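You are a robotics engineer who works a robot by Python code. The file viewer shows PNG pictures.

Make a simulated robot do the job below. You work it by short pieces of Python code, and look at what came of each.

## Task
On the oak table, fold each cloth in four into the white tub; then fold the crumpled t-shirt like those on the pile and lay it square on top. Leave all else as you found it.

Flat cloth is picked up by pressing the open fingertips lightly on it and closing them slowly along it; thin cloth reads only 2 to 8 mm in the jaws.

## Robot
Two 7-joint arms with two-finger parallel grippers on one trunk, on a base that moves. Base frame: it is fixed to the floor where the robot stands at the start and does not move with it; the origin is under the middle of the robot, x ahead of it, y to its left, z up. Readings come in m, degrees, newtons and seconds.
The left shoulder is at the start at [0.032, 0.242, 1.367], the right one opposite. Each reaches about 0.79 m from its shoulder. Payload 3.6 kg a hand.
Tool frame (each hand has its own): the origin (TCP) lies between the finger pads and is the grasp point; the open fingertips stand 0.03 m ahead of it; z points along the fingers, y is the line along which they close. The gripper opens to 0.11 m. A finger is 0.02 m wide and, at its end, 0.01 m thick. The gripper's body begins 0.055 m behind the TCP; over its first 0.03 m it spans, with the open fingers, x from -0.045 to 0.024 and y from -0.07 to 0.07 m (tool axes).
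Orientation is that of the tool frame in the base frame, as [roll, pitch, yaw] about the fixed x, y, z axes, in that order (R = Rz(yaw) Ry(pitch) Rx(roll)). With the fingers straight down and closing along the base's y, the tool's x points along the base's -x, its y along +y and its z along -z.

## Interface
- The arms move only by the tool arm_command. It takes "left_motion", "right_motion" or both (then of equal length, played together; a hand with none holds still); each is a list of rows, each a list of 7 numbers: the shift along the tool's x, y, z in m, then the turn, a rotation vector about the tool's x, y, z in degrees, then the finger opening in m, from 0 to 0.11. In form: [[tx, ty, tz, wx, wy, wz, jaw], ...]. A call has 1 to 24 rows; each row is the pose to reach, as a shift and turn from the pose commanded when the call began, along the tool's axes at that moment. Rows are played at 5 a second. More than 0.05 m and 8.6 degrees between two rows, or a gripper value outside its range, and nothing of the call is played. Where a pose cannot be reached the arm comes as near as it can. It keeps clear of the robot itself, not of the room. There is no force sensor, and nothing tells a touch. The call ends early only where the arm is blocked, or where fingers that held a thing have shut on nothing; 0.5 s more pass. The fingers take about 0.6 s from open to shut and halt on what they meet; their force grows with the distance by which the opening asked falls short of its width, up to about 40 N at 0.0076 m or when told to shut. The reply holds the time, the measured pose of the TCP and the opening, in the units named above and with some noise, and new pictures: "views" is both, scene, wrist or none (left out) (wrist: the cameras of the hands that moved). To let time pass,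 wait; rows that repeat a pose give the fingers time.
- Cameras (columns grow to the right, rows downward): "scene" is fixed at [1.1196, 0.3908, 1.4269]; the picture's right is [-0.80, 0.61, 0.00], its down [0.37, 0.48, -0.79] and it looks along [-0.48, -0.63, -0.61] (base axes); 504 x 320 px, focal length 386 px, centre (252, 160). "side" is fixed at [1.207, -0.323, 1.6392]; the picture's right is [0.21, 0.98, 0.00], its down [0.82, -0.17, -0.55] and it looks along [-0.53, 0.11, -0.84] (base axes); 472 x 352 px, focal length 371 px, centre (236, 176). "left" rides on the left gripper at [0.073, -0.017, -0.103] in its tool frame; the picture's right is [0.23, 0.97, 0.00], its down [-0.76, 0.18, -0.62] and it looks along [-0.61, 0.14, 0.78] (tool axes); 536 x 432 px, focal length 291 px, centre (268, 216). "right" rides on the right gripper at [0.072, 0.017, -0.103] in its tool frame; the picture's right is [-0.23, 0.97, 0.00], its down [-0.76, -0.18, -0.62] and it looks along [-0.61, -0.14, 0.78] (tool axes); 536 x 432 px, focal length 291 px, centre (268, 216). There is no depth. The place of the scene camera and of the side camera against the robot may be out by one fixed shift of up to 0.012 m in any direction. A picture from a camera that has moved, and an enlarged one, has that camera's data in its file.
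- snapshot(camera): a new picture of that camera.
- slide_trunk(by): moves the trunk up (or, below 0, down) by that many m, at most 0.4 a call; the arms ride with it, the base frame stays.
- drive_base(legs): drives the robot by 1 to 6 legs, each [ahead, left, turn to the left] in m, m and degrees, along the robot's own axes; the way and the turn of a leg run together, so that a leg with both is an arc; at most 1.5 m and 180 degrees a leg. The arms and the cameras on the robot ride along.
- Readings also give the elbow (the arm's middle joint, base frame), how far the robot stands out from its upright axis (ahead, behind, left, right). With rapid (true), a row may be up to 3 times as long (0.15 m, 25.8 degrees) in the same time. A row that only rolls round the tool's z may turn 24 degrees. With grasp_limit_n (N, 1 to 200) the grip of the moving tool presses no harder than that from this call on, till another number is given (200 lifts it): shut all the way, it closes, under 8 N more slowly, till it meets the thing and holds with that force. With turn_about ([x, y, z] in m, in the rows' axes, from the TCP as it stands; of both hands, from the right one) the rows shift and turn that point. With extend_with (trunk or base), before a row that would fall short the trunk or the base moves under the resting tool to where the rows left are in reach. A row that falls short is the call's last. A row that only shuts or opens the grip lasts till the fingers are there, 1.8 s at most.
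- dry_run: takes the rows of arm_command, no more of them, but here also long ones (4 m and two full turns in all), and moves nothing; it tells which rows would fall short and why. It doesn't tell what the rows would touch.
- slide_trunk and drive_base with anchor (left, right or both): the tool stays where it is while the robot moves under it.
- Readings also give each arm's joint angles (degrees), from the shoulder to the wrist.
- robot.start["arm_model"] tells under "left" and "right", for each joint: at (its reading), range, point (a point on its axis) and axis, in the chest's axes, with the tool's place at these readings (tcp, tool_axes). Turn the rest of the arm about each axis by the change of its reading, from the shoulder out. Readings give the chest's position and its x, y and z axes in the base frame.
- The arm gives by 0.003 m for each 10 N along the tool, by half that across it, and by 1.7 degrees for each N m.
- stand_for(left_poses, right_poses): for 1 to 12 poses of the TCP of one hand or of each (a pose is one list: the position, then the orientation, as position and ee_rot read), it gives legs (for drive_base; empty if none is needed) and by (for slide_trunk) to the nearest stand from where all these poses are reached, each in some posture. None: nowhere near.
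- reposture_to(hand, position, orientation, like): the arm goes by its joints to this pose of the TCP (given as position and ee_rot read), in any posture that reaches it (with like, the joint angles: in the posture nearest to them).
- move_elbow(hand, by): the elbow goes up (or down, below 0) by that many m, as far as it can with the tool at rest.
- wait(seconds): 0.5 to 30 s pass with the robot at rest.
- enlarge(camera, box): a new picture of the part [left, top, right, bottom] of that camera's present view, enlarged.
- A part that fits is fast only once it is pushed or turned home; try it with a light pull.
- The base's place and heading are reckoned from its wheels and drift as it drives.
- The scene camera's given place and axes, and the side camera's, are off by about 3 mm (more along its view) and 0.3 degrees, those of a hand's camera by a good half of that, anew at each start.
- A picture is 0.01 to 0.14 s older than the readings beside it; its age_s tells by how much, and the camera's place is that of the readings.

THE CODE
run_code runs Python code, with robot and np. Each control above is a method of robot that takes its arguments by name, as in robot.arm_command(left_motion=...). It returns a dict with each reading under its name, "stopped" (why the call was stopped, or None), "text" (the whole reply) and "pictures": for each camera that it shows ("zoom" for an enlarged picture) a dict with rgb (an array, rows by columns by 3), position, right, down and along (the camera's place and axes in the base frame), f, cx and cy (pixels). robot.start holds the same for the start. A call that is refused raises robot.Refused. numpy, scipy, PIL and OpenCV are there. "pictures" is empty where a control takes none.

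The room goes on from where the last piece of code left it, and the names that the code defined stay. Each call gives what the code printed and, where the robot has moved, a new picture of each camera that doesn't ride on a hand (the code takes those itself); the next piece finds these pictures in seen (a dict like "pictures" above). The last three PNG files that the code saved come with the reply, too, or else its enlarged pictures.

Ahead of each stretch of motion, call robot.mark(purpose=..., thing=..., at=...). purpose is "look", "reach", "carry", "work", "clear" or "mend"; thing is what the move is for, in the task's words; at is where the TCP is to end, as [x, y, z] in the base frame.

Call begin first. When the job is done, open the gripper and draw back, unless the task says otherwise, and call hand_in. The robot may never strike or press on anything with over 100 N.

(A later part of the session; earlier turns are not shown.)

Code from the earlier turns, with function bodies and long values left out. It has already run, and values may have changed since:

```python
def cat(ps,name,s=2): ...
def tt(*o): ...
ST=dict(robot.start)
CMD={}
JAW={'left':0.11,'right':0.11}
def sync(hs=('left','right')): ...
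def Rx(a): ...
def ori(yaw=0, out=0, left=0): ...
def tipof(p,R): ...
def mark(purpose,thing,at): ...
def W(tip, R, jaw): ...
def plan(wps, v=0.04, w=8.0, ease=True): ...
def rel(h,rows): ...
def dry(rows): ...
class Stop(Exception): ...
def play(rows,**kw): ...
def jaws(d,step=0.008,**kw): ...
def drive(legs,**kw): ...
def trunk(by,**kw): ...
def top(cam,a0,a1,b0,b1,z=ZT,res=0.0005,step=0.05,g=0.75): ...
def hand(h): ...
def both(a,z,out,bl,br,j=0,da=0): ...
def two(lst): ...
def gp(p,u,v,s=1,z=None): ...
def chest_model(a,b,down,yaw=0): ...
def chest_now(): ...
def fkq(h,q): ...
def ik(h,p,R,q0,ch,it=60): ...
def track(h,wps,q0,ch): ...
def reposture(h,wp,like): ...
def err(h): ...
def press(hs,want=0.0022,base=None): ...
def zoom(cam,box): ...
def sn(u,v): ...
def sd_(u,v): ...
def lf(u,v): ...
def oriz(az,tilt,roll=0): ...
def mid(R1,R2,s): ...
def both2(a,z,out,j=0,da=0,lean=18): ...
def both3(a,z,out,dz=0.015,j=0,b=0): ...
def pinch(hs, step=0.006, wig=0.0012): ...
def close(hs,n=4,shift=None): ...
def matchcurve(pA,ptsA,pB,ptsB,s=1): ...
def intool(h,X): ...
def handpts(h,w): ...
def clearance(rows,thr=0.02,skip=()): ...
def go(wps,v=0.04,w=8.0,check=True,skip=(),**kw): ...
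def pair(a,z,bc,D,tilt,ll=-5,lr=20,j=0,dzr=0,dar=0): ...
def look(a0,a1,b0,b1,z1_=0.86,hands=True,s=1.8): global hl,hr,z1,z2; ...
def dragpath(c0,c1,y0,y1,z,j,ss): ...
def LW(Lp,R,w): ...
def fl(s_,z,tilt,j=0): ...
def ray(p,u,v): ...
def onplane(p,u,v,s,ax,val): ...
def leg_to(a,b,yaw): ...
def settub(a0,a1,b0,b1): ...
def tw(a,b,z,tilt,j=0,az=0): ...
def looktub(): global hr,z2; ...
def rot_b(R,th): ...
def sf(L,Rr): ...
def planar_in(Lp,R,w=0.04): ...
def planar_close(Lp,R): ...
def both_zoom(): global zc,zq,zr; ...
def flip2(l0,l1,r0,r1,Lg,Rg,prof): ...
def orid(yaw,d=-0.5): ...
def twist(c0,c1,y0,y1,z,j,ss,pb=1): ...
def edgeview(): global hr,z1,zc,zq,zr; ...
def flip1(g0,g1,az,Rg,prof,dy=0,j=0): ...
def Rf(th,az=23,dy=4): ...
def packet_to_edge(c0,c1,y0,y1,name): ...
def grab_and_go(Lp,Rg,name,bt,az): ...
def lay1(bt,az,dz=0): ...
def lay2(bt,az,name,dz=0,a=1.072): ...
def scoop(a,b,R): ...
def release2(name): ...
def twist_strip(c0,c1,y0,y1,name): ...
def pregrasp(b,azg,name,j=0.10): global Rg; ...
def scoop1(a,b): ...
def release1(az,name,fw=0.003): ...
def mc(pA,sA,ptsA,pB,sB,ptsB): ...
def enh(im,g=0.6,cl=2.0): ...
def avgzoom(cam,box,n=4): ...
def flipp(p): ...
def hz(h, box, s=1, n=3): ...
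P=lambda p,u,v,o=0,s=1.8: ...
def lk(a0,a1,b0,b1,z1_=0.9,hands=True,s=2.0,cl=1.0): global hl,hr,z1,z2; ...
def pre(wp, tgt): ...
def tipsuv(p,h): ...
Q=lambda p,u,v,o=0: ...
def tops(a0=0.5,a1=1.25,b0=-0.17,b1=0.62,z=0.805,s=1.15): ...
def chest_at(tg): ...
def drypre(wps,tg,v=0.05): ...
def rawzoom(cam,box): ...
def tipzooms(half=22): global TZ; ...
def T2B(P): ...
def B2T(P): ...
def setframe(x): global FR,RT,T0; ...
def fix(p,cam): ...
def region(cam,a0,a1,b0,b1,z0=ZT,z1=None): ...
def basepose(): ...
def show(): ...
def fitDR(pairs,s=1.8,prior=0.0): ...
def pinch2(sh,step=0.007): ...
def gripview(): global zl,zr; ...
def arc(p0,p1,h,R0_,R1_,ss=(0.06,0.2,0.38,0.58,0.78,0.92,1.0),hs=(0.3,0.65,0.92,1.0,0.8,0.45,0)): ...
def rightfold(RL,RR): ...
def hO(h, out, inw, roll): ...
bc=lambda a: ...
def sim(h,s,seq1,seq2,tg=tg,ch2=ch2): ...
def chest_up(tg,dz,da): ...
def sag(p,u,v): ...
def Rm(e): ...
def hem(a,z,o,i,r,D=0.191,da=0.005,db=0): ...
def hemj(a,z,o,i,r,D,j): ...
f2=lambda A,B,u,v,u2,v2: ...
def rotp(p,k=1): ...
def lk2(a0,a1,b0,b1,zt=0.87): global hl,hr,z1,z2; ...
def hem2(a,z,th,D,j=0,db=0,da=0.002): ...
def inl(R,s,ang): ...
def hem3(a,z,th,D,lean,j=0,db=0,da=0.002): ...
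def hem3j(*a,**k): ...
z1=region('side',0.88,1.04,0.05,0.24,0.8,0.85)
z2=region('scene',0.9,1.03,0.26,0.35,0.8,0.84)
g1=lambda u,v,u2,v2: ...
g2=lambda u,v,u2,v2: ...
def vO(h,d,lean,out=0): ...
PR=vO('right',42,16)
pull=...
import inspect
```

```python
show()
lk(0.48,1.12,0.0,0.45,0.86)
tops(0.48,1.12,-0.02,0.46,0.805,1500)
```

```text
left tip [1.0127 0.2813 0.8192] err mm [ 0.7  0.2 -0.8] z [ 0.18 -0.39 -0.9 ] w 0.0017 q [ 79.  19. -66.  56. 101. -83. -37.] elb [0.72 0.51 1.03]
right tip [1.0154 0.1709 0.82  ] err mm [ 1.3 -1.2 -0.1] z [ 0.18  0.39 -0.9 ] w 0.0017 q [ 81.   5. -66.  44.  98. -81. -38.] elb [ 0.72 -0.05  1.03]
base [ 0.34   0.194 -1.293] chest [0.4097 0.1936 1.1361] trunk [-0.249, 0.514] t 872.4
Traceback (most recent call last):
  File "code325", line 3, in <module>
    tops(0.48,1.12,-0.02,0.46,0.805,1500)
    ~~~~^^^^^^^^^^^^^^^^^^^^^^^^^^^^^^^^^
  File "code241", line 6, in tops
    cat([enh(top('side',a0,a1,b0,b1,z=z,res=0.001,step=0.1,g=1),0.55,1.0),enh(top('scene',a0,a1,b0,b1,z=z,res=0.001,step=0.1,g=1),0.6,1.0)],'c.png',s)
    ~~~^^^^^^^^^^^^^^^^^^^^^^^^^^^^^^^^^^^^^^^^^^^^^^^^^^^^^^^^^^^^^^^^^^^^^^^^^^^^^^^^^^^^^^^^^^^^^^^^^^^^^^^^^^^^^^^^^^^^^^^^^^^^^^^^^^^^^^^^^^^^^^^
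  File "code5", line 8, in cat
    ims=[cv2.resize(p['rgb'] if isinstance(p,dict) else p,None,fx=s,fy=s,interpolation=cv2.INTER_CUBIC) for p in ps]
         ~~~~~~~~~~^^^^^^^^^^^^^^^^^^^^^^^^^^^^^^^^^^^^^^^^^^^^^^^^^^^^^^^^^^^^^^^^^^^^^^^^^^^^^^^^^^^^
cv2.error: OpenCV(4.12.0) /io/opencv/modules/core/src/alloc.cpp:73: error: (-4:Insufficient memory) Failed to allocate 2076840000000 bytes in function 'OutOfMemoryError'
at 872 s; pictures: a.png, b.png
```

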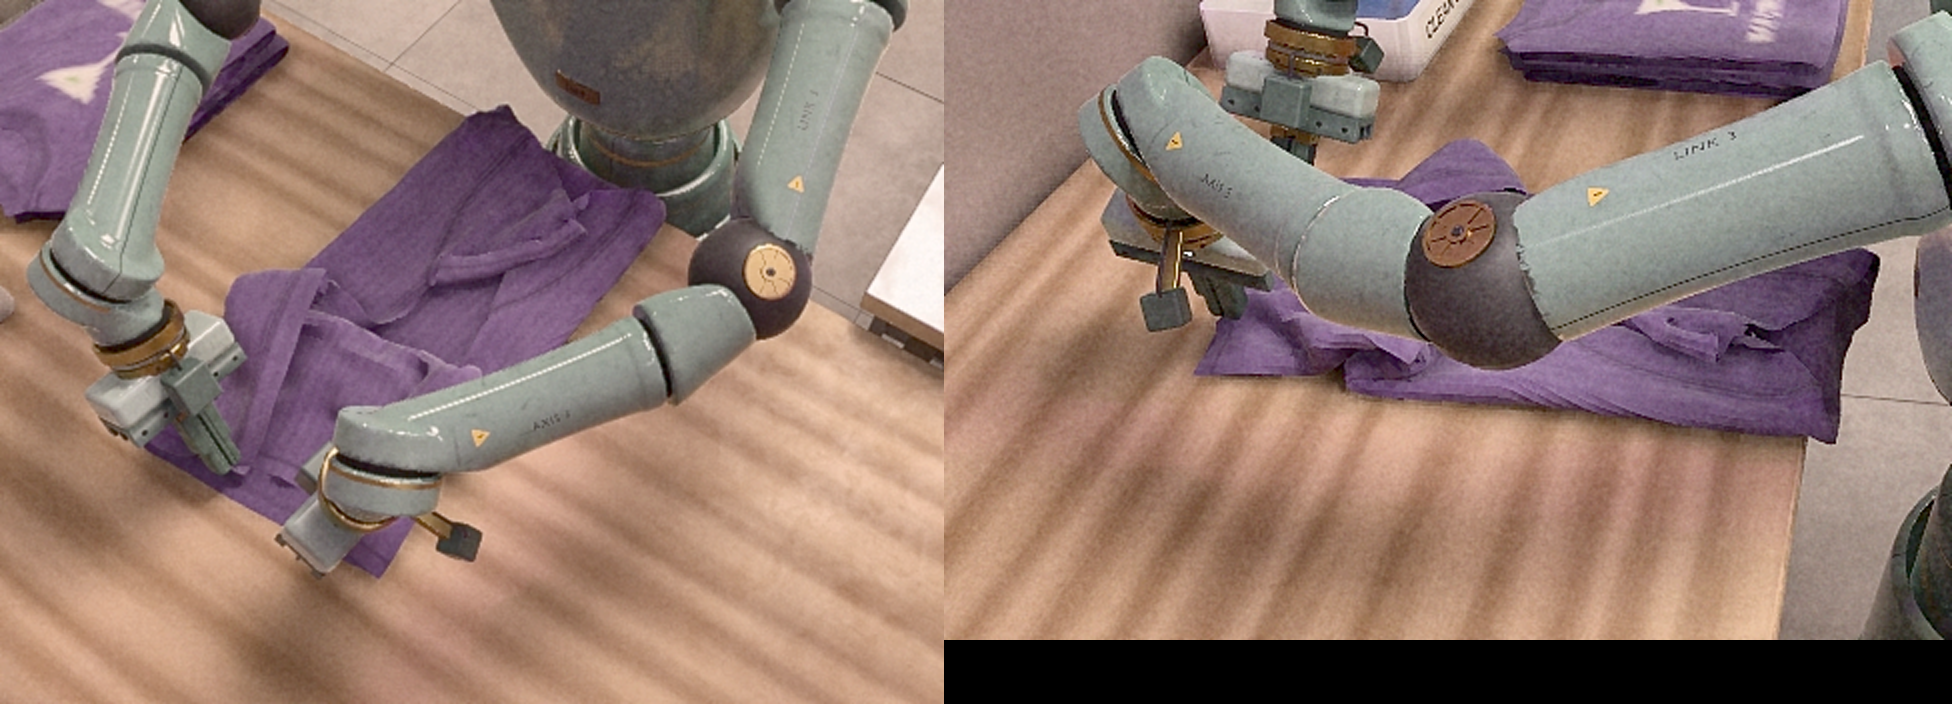

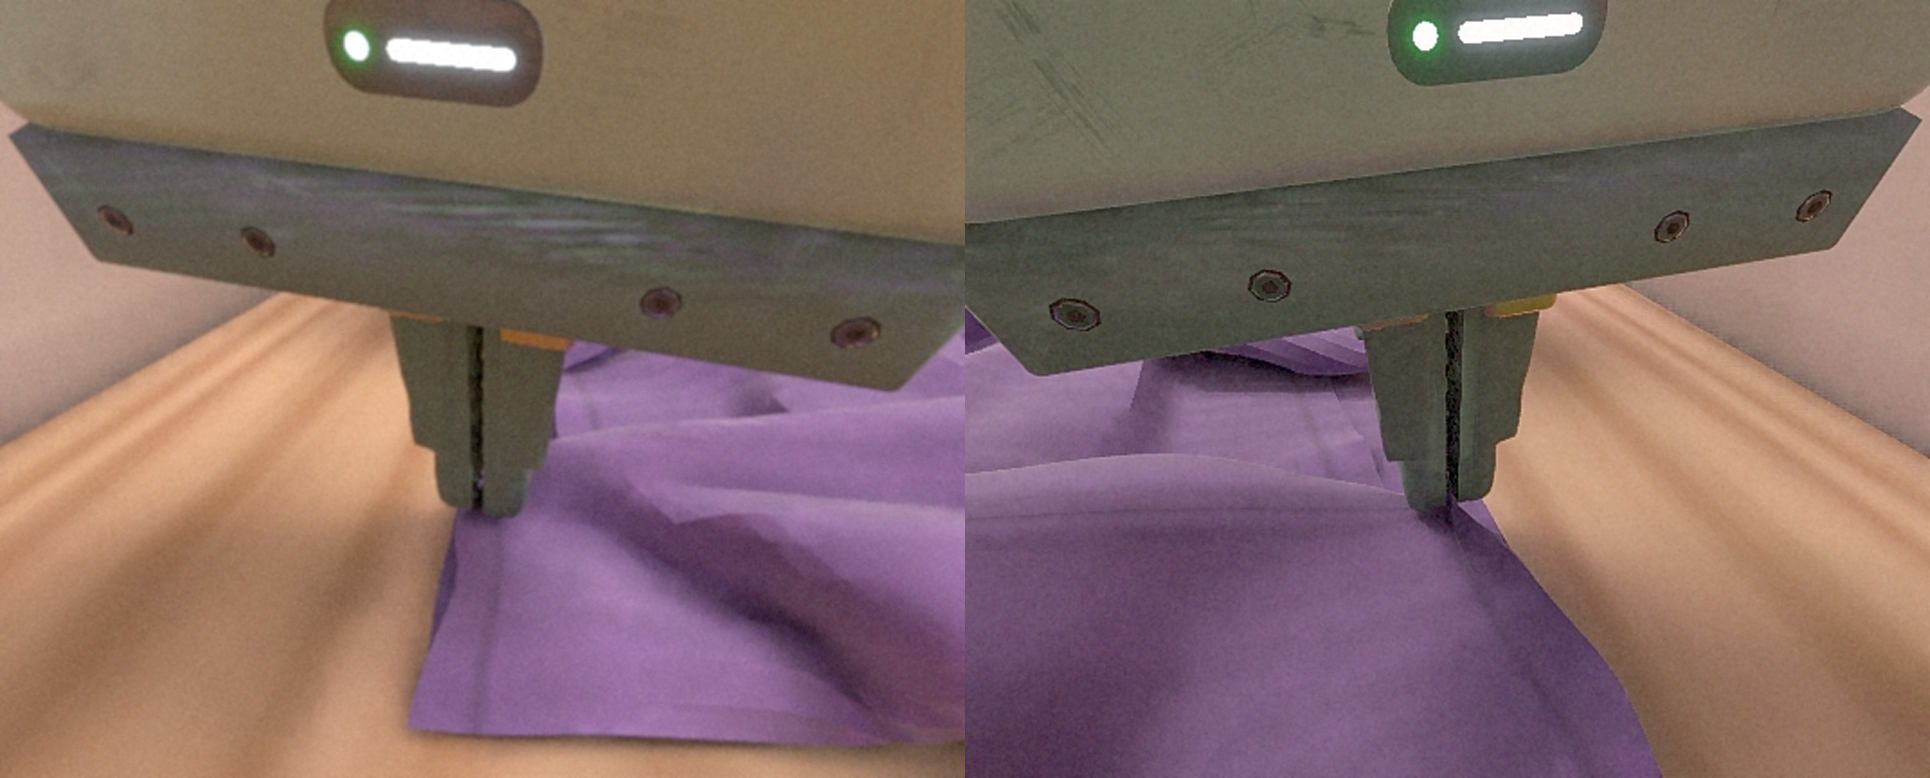

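```python
tops(0.48,1.12,-0.02,0.46,0.805,1.6)
z3=region('side',0.9,1.08,0.06,0.38,0.8,0.83)
cat([enh(z3['rgb'],0.55,1.5)],'a.png',3)
```

```text
at 872 s; pictures: c.png, a.png
```

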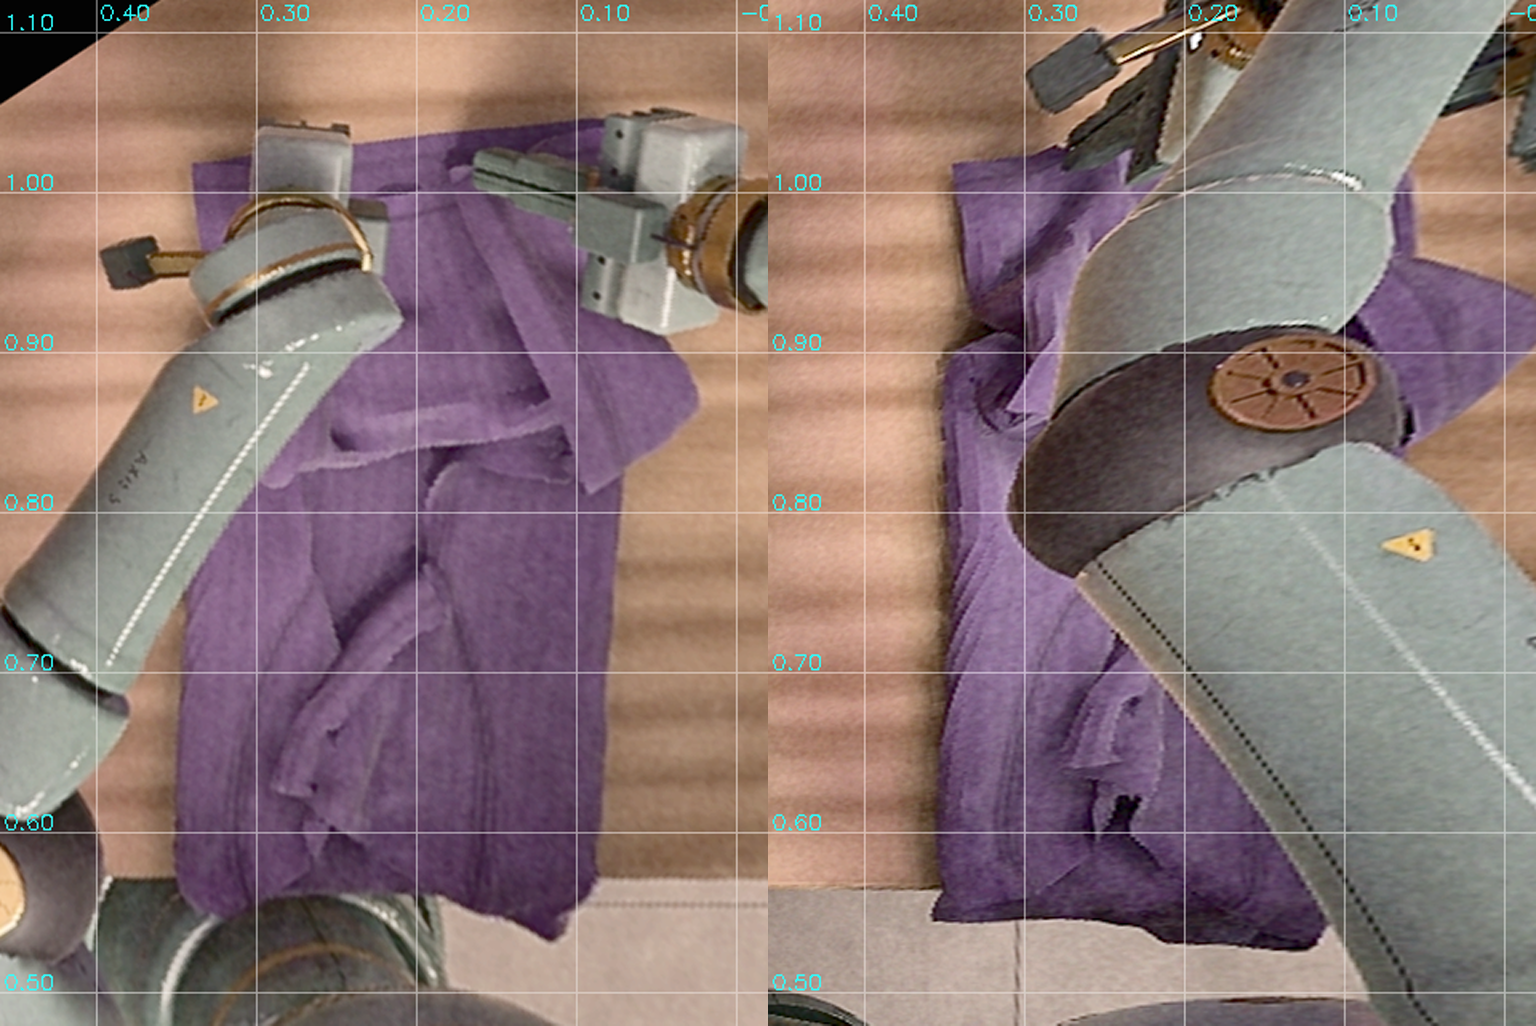

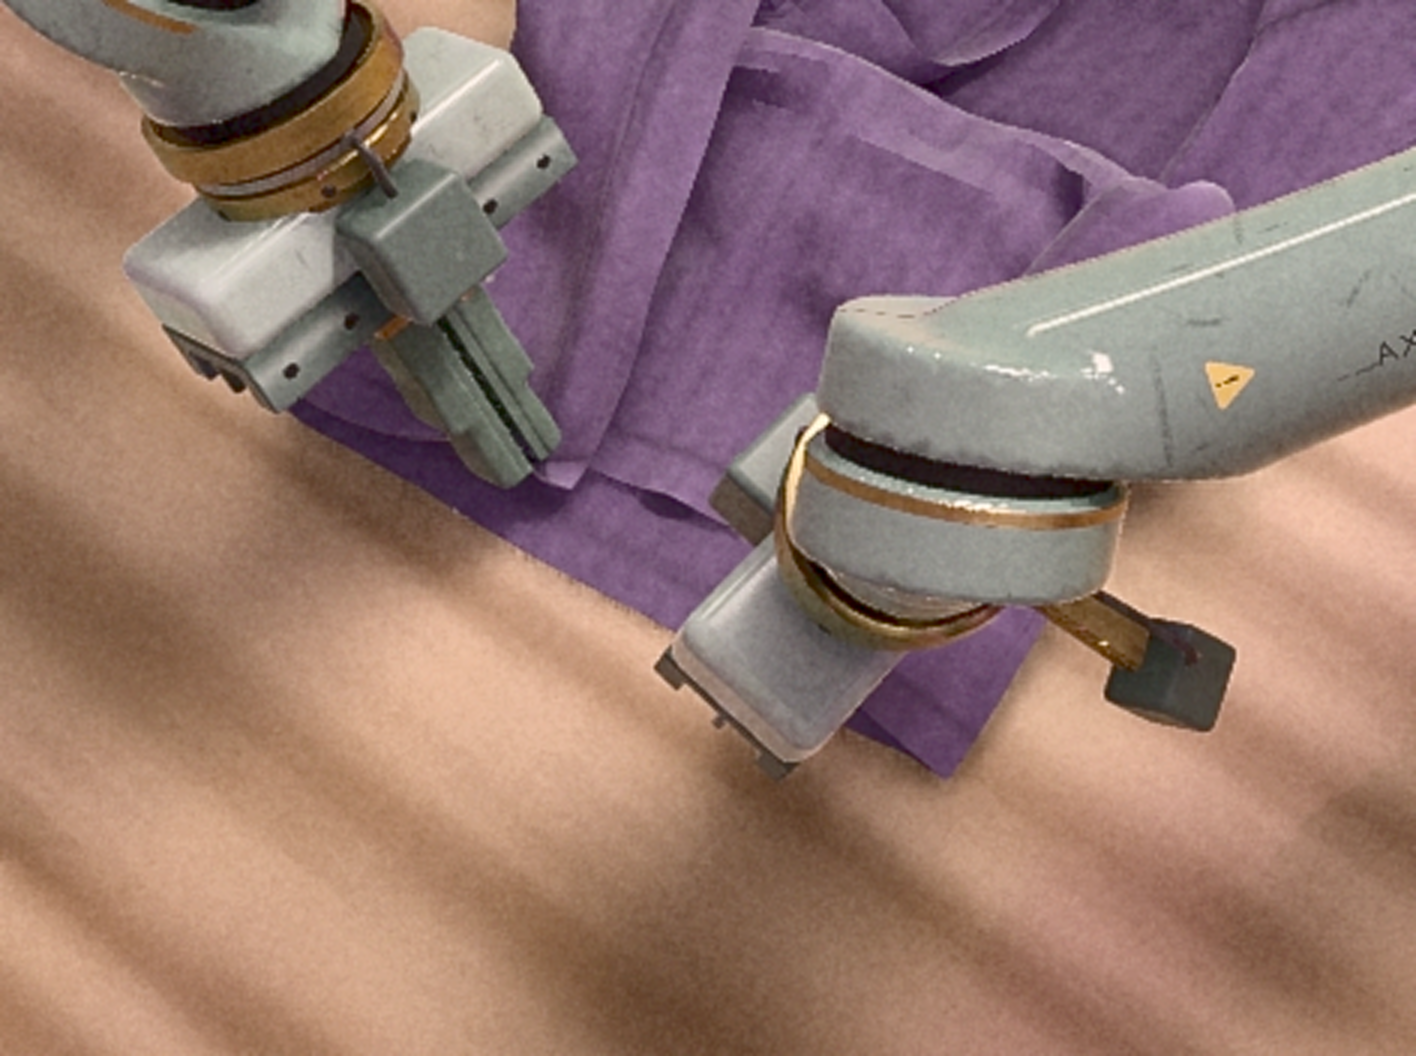

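```python
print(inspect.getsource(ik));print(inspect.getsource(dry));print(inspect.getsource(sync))
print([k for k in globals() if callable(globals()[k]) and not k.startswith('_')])
for k,v in ST.items():
    if k not in ('text','pictures'): print(k,v)
for out in (0,2,4,6):
    wp={'left':[W((1.0,0.29,0.803),vO('left',0,23,out),0.05)],'right':[W((1.022,0.168,0.803),vO('right',5,23,out),0.06)]}
    print(out,dry(plan(wp,0.05,8))[:900])
    print('  base .355:',drypre(wp,(0.355,0.194,-1.3))[:600])
```

```text
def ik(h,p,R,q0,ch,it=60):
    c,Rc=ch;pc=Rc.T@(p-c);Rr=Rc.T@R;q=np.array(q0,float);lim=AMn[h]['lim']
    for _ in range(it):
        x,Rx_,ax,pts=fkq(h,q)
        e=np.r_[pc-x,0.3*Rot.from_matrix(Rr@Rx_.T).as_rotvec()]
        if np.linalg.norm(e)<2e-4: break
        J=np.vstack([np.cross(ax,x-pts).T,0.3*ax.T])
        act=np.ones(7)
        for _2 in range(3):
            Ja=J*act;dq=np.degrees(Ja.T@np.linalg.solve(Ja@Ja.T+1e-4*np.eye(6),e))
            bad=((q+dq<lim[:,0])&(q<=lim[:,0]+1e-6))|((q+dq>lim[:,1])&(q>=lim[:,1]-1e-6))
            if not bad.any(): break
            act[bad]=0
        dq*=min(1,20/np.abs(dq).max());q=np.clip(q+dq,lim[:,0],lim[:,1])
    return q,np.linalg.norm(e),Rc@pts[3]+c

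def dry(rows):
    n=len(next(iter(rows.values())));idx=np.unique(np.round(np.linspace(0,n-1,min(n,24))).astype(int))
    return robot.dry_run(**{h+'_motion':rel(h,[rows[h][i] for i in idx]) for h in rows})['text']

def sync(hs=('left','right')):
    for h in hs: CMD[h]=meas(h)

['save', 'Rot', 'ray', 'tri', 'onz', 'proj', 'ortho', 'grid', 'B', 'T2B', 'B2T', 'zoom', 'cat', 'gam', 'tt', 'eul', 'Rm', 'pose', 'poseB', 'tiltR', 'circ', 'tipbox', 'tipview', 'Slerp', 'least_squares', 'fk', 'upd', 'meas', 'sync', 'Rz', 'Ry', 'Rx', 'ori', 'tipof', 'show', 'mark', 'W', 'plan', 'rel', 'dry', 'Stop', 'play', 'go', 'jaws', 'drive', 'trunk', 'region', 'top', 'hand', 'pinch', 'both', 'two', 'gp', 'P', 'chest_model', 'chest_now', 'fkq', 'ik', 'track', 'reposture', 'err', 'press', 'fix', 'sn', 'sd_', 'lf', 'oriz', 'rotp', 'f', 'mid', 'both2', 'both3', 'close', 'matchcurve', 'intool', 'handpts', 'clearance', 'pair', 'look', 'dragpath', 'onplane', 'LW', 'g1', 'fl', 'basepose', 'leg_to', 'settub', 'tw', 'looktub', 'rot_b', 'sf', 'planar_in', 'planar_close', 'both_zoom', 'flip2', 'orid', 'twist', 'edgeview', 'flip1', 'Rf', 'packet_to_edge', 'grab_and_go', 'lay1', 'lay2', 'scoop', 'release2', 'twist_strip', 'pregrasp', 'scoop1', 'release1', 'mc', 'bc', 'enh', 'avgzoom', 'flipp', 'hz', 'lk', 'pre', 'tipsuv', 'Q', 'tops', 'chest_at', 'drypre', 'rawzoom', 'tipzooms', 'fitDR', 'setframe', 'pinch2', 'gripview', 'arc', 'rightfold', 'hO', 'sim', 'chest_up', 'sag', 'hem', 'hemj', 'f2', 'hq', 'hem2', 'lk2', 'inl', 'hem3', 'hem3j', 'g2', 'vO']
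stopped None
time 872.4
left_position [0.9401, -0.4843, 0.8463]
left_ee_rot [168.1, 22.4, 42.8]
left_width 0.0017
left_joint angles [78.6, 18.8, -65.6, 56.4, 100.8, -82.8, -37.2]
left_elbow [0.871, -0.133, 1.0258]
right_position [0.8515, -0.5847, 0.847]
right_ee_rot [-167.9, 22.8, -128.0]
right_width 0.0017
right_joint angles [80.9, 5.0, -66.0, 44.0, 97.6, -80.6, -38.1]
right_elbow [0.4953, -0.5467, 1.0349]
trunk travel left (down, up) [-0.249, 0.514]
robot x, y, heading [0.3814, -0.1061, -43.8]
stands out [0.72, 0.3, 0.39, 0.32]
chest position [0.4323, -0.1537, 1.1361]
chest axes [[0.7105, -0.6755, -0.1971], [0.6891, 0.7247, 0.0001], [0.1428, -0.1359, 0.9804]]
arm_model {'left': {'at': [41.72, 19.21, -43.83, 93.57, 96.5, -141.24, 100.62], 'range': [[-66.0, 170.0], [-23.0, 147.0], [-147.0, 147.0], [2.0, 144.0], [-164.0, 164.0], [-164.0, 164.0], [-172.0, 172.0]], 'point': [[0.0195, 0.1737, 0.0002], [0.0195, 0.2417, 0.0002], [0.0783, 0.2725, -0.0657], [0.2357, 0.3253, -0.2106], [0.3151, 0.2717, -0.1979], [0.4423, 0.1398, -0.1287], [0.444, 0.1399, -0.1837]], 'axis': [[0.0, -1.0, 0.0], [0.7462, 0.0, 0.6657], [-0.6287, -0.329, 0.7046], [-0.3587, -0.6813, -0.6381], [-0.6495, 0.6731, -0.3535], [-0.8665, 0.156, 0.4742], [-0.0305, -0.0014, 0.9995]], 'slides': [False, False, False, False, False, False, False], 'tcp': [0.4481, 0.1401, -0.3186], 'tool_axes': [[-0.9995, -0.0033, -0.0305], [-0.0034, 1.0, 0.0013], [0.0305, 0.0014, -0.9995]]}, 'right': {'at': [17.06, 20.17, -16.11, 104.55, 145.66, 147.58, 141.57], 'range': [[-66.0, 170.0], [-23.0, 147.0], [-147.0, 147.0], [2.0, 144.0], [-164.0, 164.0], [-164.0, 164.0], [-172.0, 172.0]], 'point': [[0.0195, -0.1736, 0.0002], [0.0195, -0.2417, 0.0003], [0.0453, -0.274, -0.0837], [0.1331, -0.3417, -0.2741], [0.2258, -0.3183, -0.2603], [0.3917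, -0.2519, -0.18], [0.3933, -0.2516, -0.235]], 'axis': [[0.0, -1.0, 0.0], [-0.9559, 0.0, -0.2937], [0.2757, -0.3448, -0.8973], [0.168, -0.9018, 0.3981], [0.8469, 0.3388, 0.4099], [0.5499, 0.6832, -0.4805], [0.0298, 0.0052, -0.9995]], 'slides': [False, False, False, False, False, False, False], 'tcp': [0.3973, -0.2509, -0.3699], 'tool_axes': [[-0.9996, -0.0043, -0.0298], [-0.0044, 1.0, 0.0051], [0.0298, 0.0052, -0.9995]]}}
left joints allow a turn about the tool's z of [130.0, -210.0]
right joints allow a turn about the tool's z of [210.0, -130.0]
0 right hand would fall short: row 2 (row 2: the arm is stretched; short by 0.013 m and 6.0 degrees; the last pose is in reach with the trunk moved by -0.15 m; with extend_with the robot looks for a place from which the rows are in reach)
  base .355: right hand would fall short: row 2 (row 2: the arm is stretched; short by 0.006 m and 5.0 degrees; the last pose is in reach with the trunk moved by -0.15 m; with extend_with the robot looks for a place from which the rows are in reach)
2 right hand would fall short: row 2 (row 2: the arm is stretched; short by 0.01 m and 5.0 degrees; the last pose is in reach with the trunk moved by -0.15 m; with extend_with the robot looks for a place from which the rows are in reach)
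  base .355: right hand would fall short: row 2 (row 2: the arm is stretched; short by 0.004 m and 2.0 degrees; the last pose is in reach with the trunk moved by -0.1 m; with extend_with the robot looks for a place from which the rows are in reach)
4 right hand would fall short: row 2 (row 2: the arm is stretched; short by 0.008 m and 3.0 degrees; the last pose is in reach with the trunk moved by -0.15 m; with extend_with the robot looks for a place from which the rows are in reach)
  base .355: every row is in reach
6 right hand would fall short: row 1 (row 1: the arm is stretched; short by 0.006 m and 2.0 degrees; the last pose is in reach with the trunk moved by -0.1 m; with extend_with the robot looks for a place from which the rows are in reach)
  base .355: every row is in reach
at 872 s; pictures: scene, side
```

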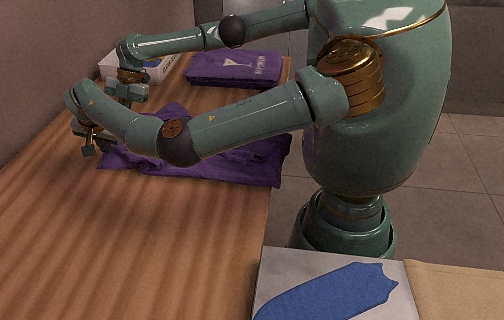

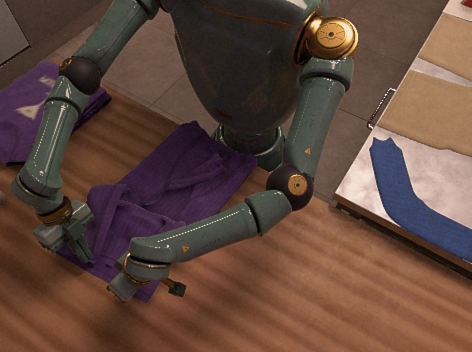

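```python
for tg in ((0.353,0.21,1.5),(0.355,0.215,1.0),(0.36,0.215,1.0),(0.36,0.21,0.5)):
  for out in (-3,0):
    wp={'left':[W((1.003,0.29,0.803),vO('left',0,23,out),0.05)],'right':[W((1.024,0.168,0.803),vO('right',5,23,out),0.06)]}
    print(tg,out,drypre(wp,tg)[:230])
hl=hz('left',(300,330,760,760),1.8);hr=hz('right',(300,300,760,730),1.8)
cat([enh(hl['rgb'],0.7,1.5),enh(hr['rgb'],0.55,1.5)],'b.png',2.0)
print(hl['rgb'].shape,hr['rgb'].shape)
```

```text
(0.353, 0.21, 1.5) -3 right hand would fall short: row 2 (row 2: the arm is stretched; short by 0.017 m and 4.0 degrees; the last pose is in reach with the trunk moved by -0.15 m; with extend_with the robot looks for a place from which the rows are in 
(0.353, 0.21, 1.5) 0 right hand would fall short: row 2 (row 2: the arm is stretched; short by 0.006 m and 1.0 degrees; the last pose is in reach with the trunk moved by -0.1 m; with extend_with the robot looks for a place from which the rows are in r
(0.355, 0.215, 1.0) -3 right hand would fall short: row 2 (row 2: the arm is stretched; short by 0.017 m and 4.0 degrees; the last pose is in reach with the trunk moved by -0.15 m; with extend_with the robot looks for a place from which the rows are in 
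(0.355, 0.215, 1.0) 0 right hand would fall short: row 2 (row 2: the arm is stretched; short by 0.003 m and 1.0 degrees; the last pose is in reach with the trunk moved by -0.1 m; with extend_with the robot looks for a place from which the rows are in r
(0.36, 0.215, 1.0) -3 right hand would fall short: row 2 (row 2: the arm is stretched; short by 0.01 m and 3.0 degrees; the last pose is in reach with the trunk moved by -0.1 m; with extend_with the robot looks for a place from which the rows are in re
(0.36, 0.215, 1.0) 0 every row is in reach
(0.36, 0.21, 0.5) -3 right hand would fall short: row 2 (row 2: the arm is stretched; short by 0.011 m and 4.0 degrees; the last pose is in reach with the trunk moved by -0.15 m; with extend_with the robot looks for a place from which the rows are in 
(0.36, 0.21, 0.5) 0 every row is in reach
(432, 536, 3) (432, 536, 3)
at 872 s; pictures: scene, side
```

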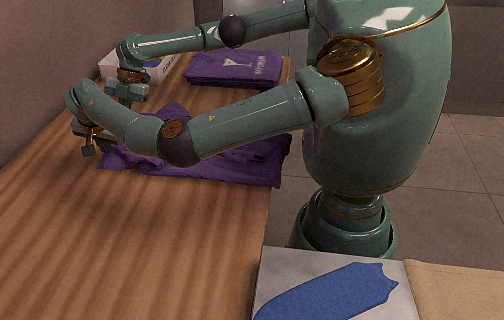

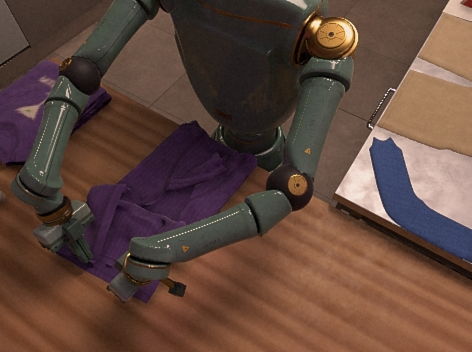

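```python
z4=region('scene',0.44,0.62,0.05,0.36,0.70,0.86)
cat([enh(z4['rgb'],0.5,1.5)],'a.png',2)
cat([enh(hl['rgb'],0.7,1.5),enh(hr['rgb'],0.55,1.5)],'b.png',1.8)
```

```text
at 872 s; pictures: a.png, b.png
```

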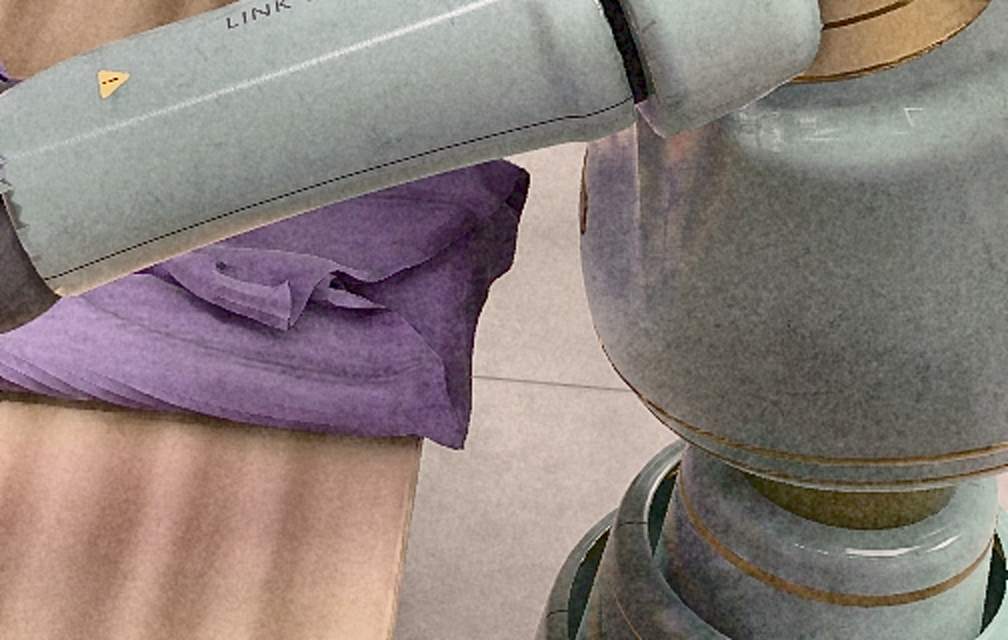

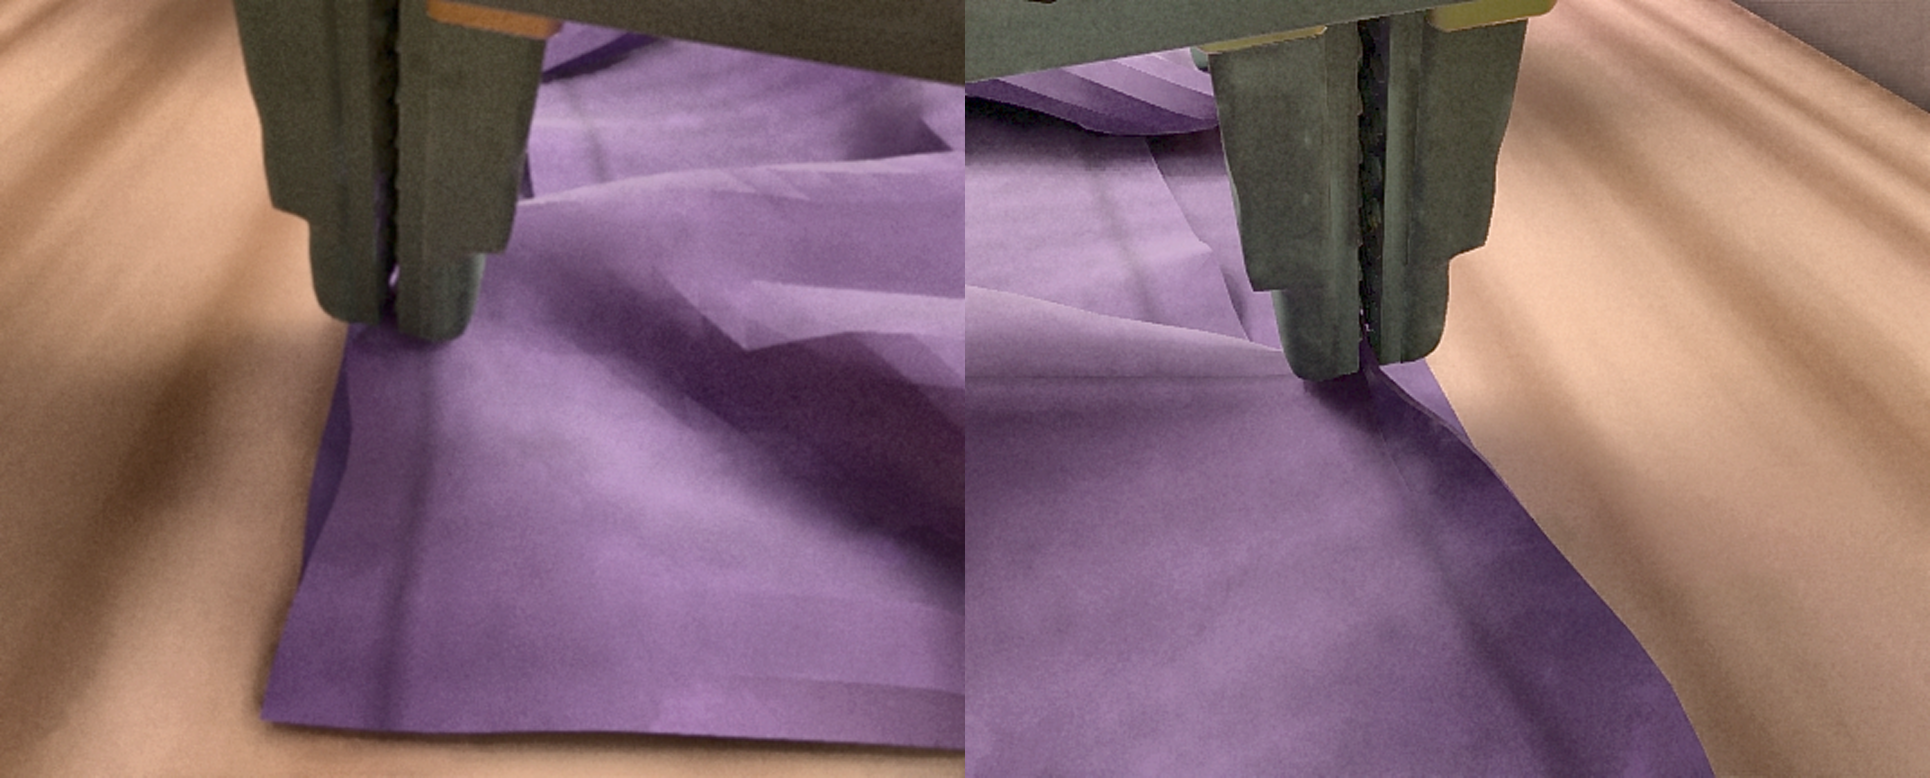

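```python
mark('work','t-shirt',(1.015,0.226,0.81))
c0={h:CMD[h] for h in CMD}
drive([leg_to(0.361,0.212,0.7)],anchor='both');JAW['left']=JAW['right']=0
show()
go({'left':[W((1.016,0.281,0.809),vO('left',0,23,6),0)],'right':[W((1.023,0.174,0.809),vO('right',3,23,7),0)]},v=0.006,w=3)
go({'left':[W((1.014,0.282,0.811),vO('left',0,23,5),0.012),W((1.01,0.286,0.822),vO('left',0,23,2),0.03),W((1.008,0.289,0.824),vO('left',0,23,0),0.05)],
    'right':[W((1.021,0.173,0.811),vO('right',3,23,6),0.012),W((1.019,0.170,0.823),vO('right',4,23,3),0.032),W((1.02,0.168,0.825),vO('right',5,23,0),0.056)]},v=0.012,w=4)
show();lk(0.8,1.1,0.03,0.4,0.86)
```

```text
left tip [1.0138 0.2817 0.819 ] err mm [0. 0. 0.] z [ 0.18 -0.39 -0.9 ] w 0.0017 q [ 78.  17. -67.  61.  99. -82. -32.] elb [0.73 0.52 1.02]
right tip [1.0164 0.1714 0.82  ] err mm [0. 0. 0.] z [ 0.18  0.4  -0.9 ] w 0.0017 q [ 79.  16. -69.  61.  98. -81. -30.] elb [ 0.74 -0.09  1.02]
base [0.359 0.215 0.807] chest [0.4313 0.2139 1.1365] trunk [-0.25, 0.513] t 873.9
left tip [1.008  0.2893 0.824 ] err mm [-0.   0.4 -0. ] z [-0.   -0.39 -0.92] w 0.0495 q [ 82.  11. -65.  45. 111. -95. -34.] elb [0.74 0.49 1.04]
right tip [1.0196 0.1681 0.8248] err mm [-0.5  0.  -0.2] z [-0.03  0.39 -0.92] w 0.0554 q [ 84.   5. -65.  34. 112. -95. -42.] elb [ 0.76 -0.02  1.05]
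base [0.359 0.215 0.807] chest [0.4314 0.2139 1.1364] trunk [-0.25, 0.513] t 876.1
at 876 s; pictures: scene, side, a.png, b.png
```

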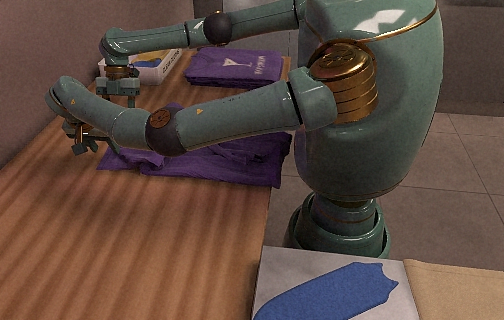

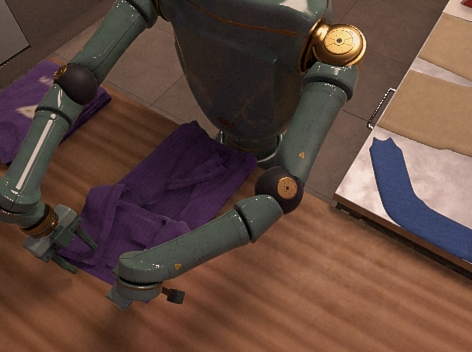

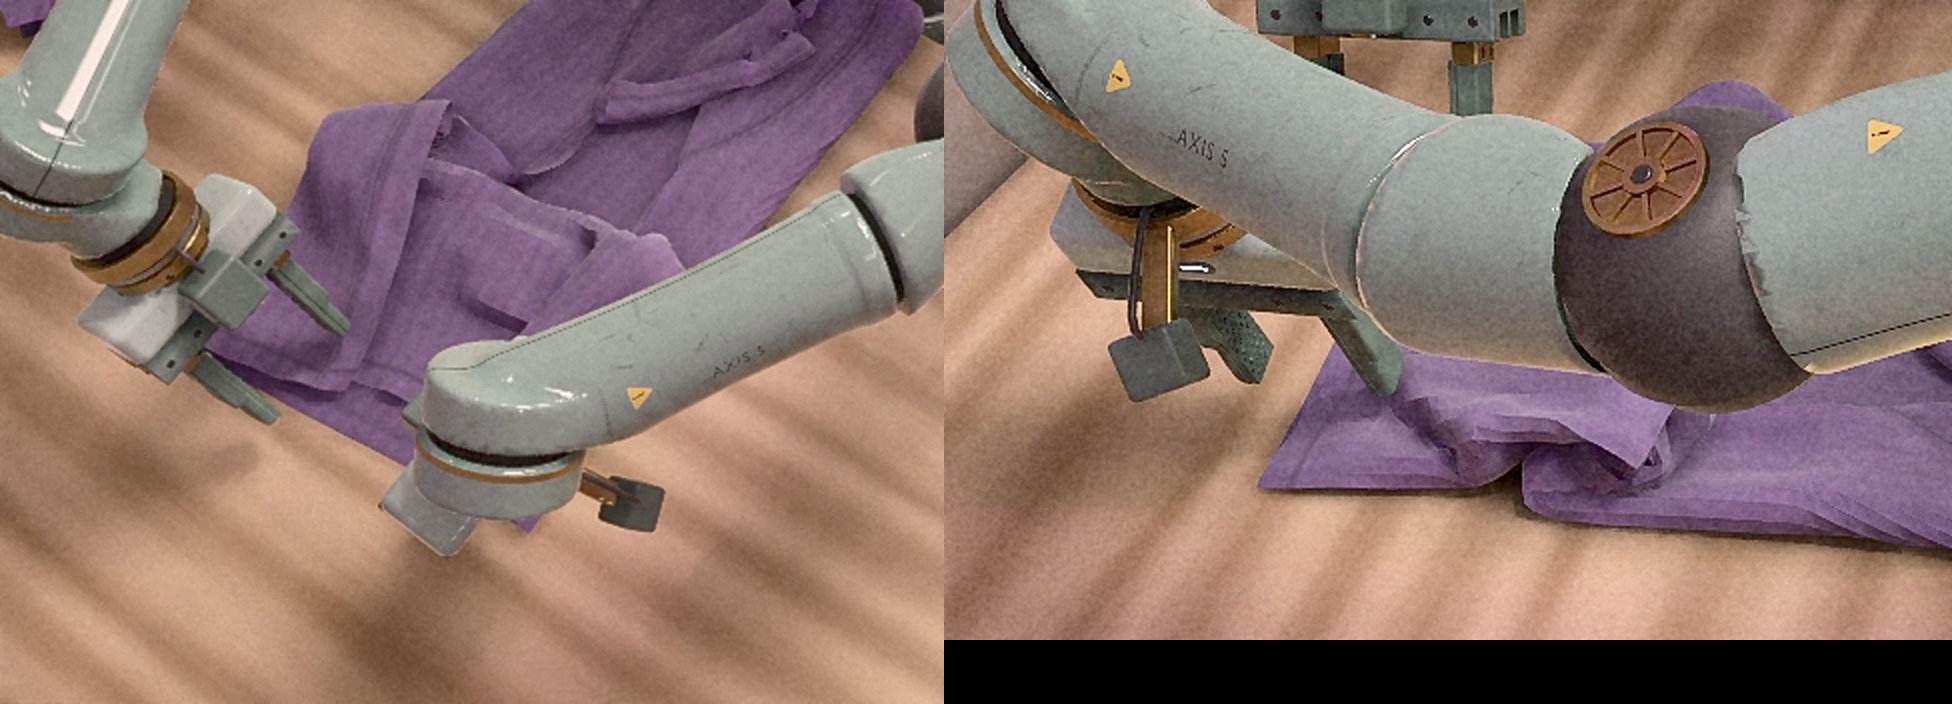

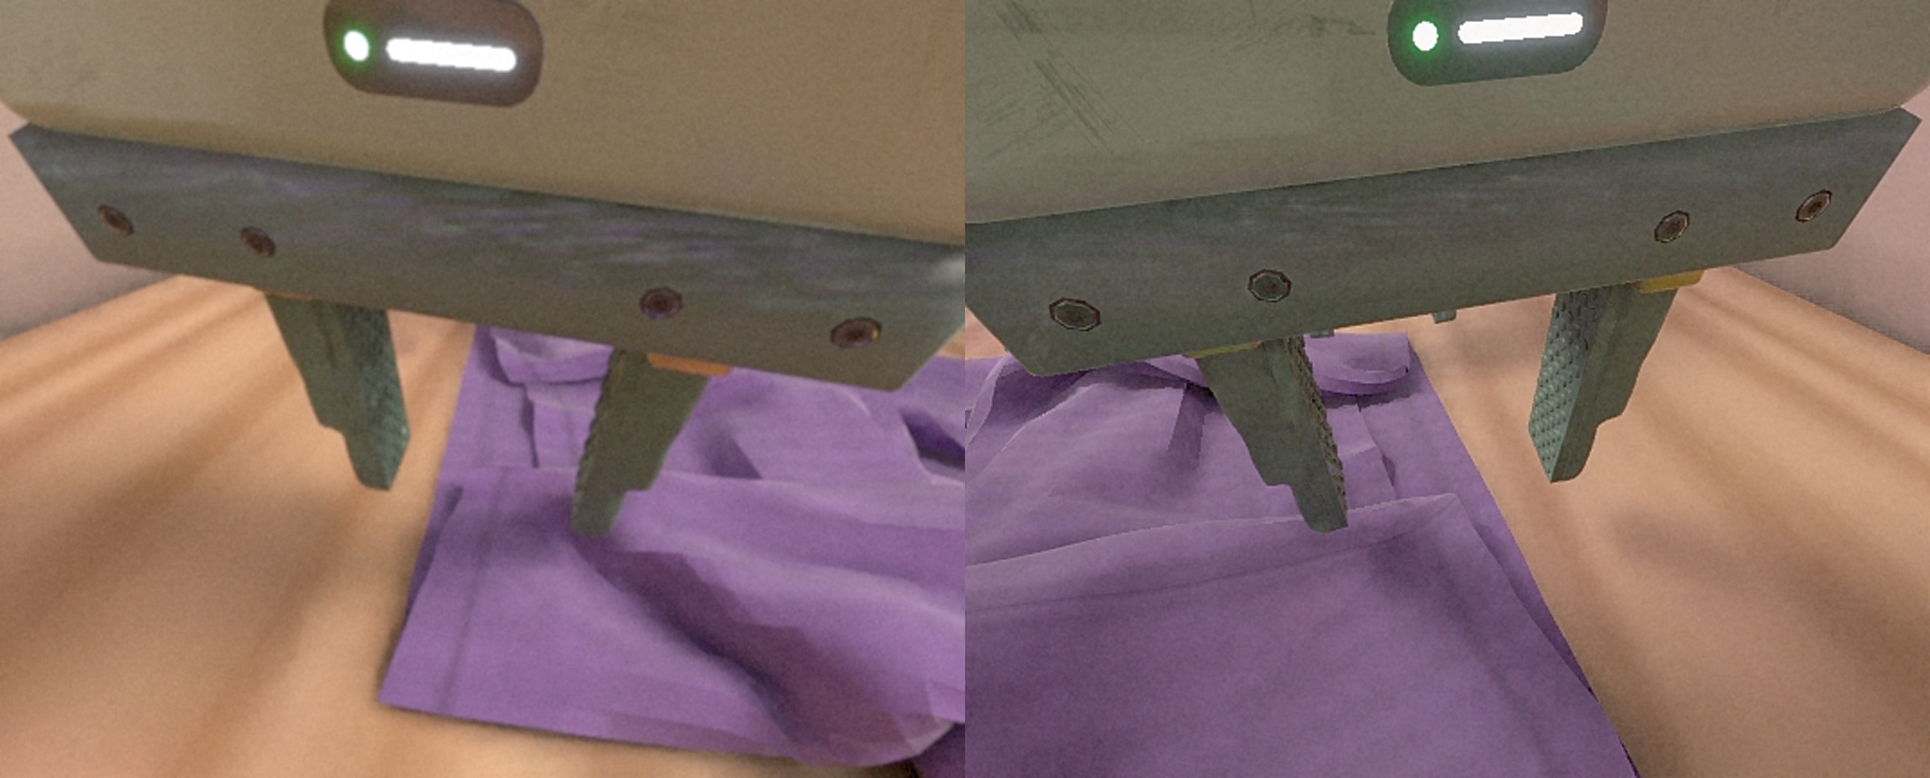

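```python
print('L hem',gp(hl,440,480,1.8,0.803),gp(hl,382,700,1.8,0.803),'flap corner',gp(hl,458,468,1.8,0.81),'inner edge',gp(hl,560,472,1.8,0.815),gp(hl,800,484,1.8,0.825),'back hem',gp(hl,536,440,1.8,0.805))
print('R hem',gp(hr,1490-965,490,1.8,0.803),gp(hr,1600-965,700,1.8,0.803),'flap corner',gp(hr,1455-965,494,1.8,0.81),'inner edge',gp(hr,1250-965,520,1.8,0.818),gp(hr,1000-965,562,1.8,0.825),'back hem',gp(hr,1390-965,470,1.8,0.805))
print(tt(P(hr,1455,494,965),P(z1,345,388,0,2)))
print(tt(P(hl,382,700),P(z2,1258,488,944,2)))
```

```text
L hem [1.0242 0.2713 0.803 ] [1.0155 0.3462 0.803 ] flap corner [1.0182 0.2719 0.81  ] inner edge [0.9852 0.2698 0.815 ] [0.9148 0.2656 0.825 ] back hem [0.9954 0.2389 0.805 ]
R hem [1.0343 0.1845 0.803 ] [1.0437 0.1107 0.803 ] flap corner [1.0217 0.1768 0.81  ] inner edge [0.9611 0.1695 0.818 ] [0.9012 0.1593 0.825 ] back hem [1.0011 0.201  0.805 ]
(array([1.0179, 0.1829, 0.8053]), array([0.0043, 0.0043]))
(array([1.0152, 0.3489, 0.8067]), array([0.0007, 0.0007]))
at 876 s; pictures: none, as the robot has not moved
```

```python
mark('reach','t-shirt',(1.01,0.224,0.833))
RL=vO('left',-3,23,-2);RR=vO('right',2,23,0)
go({'left':[W((1.013,0.286,0.812),RL,0.04),W((1.013,0.285,0.804),RL,0.04)],'right':[W((1.022,0.165,0.812),RR,0.05),W((1.022,0.164,0.804),RR,0.05)]},v=[0.012,0.005],w=4)
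press(('left','right'));show()
hl=hz('left',(200,300,760,750),1.8);hr=hz('right',(200,300,760,750),1.8)
cat([enh(hl['rgb'],0.7,1.0),enh(hr['rgb'],0.55,1.0)],'b.png',1.8)
```

```text
press {'left': (np.float64(0.8018), np.float64(1.7)), 'right': (np.float64(0.8012), np.float64(2.0))}
left tip [1.0126 0.285  0.8035] err mm [-0.3  0.1  1.7] z [-0.06 -0.39 -0.92] w 0.0396 q [ 84.   2. -64.  25. 112. -96. -47.] elb [0.75 0.44 1.05]
right tip [1.0217 0.1642 0.8032] err mm [-0.2  0.1  2. ] z [-0.02  0.4  -0.92] w 0.0502 q [ 83.   4. -64.  29. 110. -92. -44.] elb [ 0.75 -0.02  1.05]
base [0.359 0.215 0.807] chest [0.4307 0.2139 1.1366] trunk [-0.25, 0.513] t 878.6
at 879 s; pictures: scene, side, b.png
```

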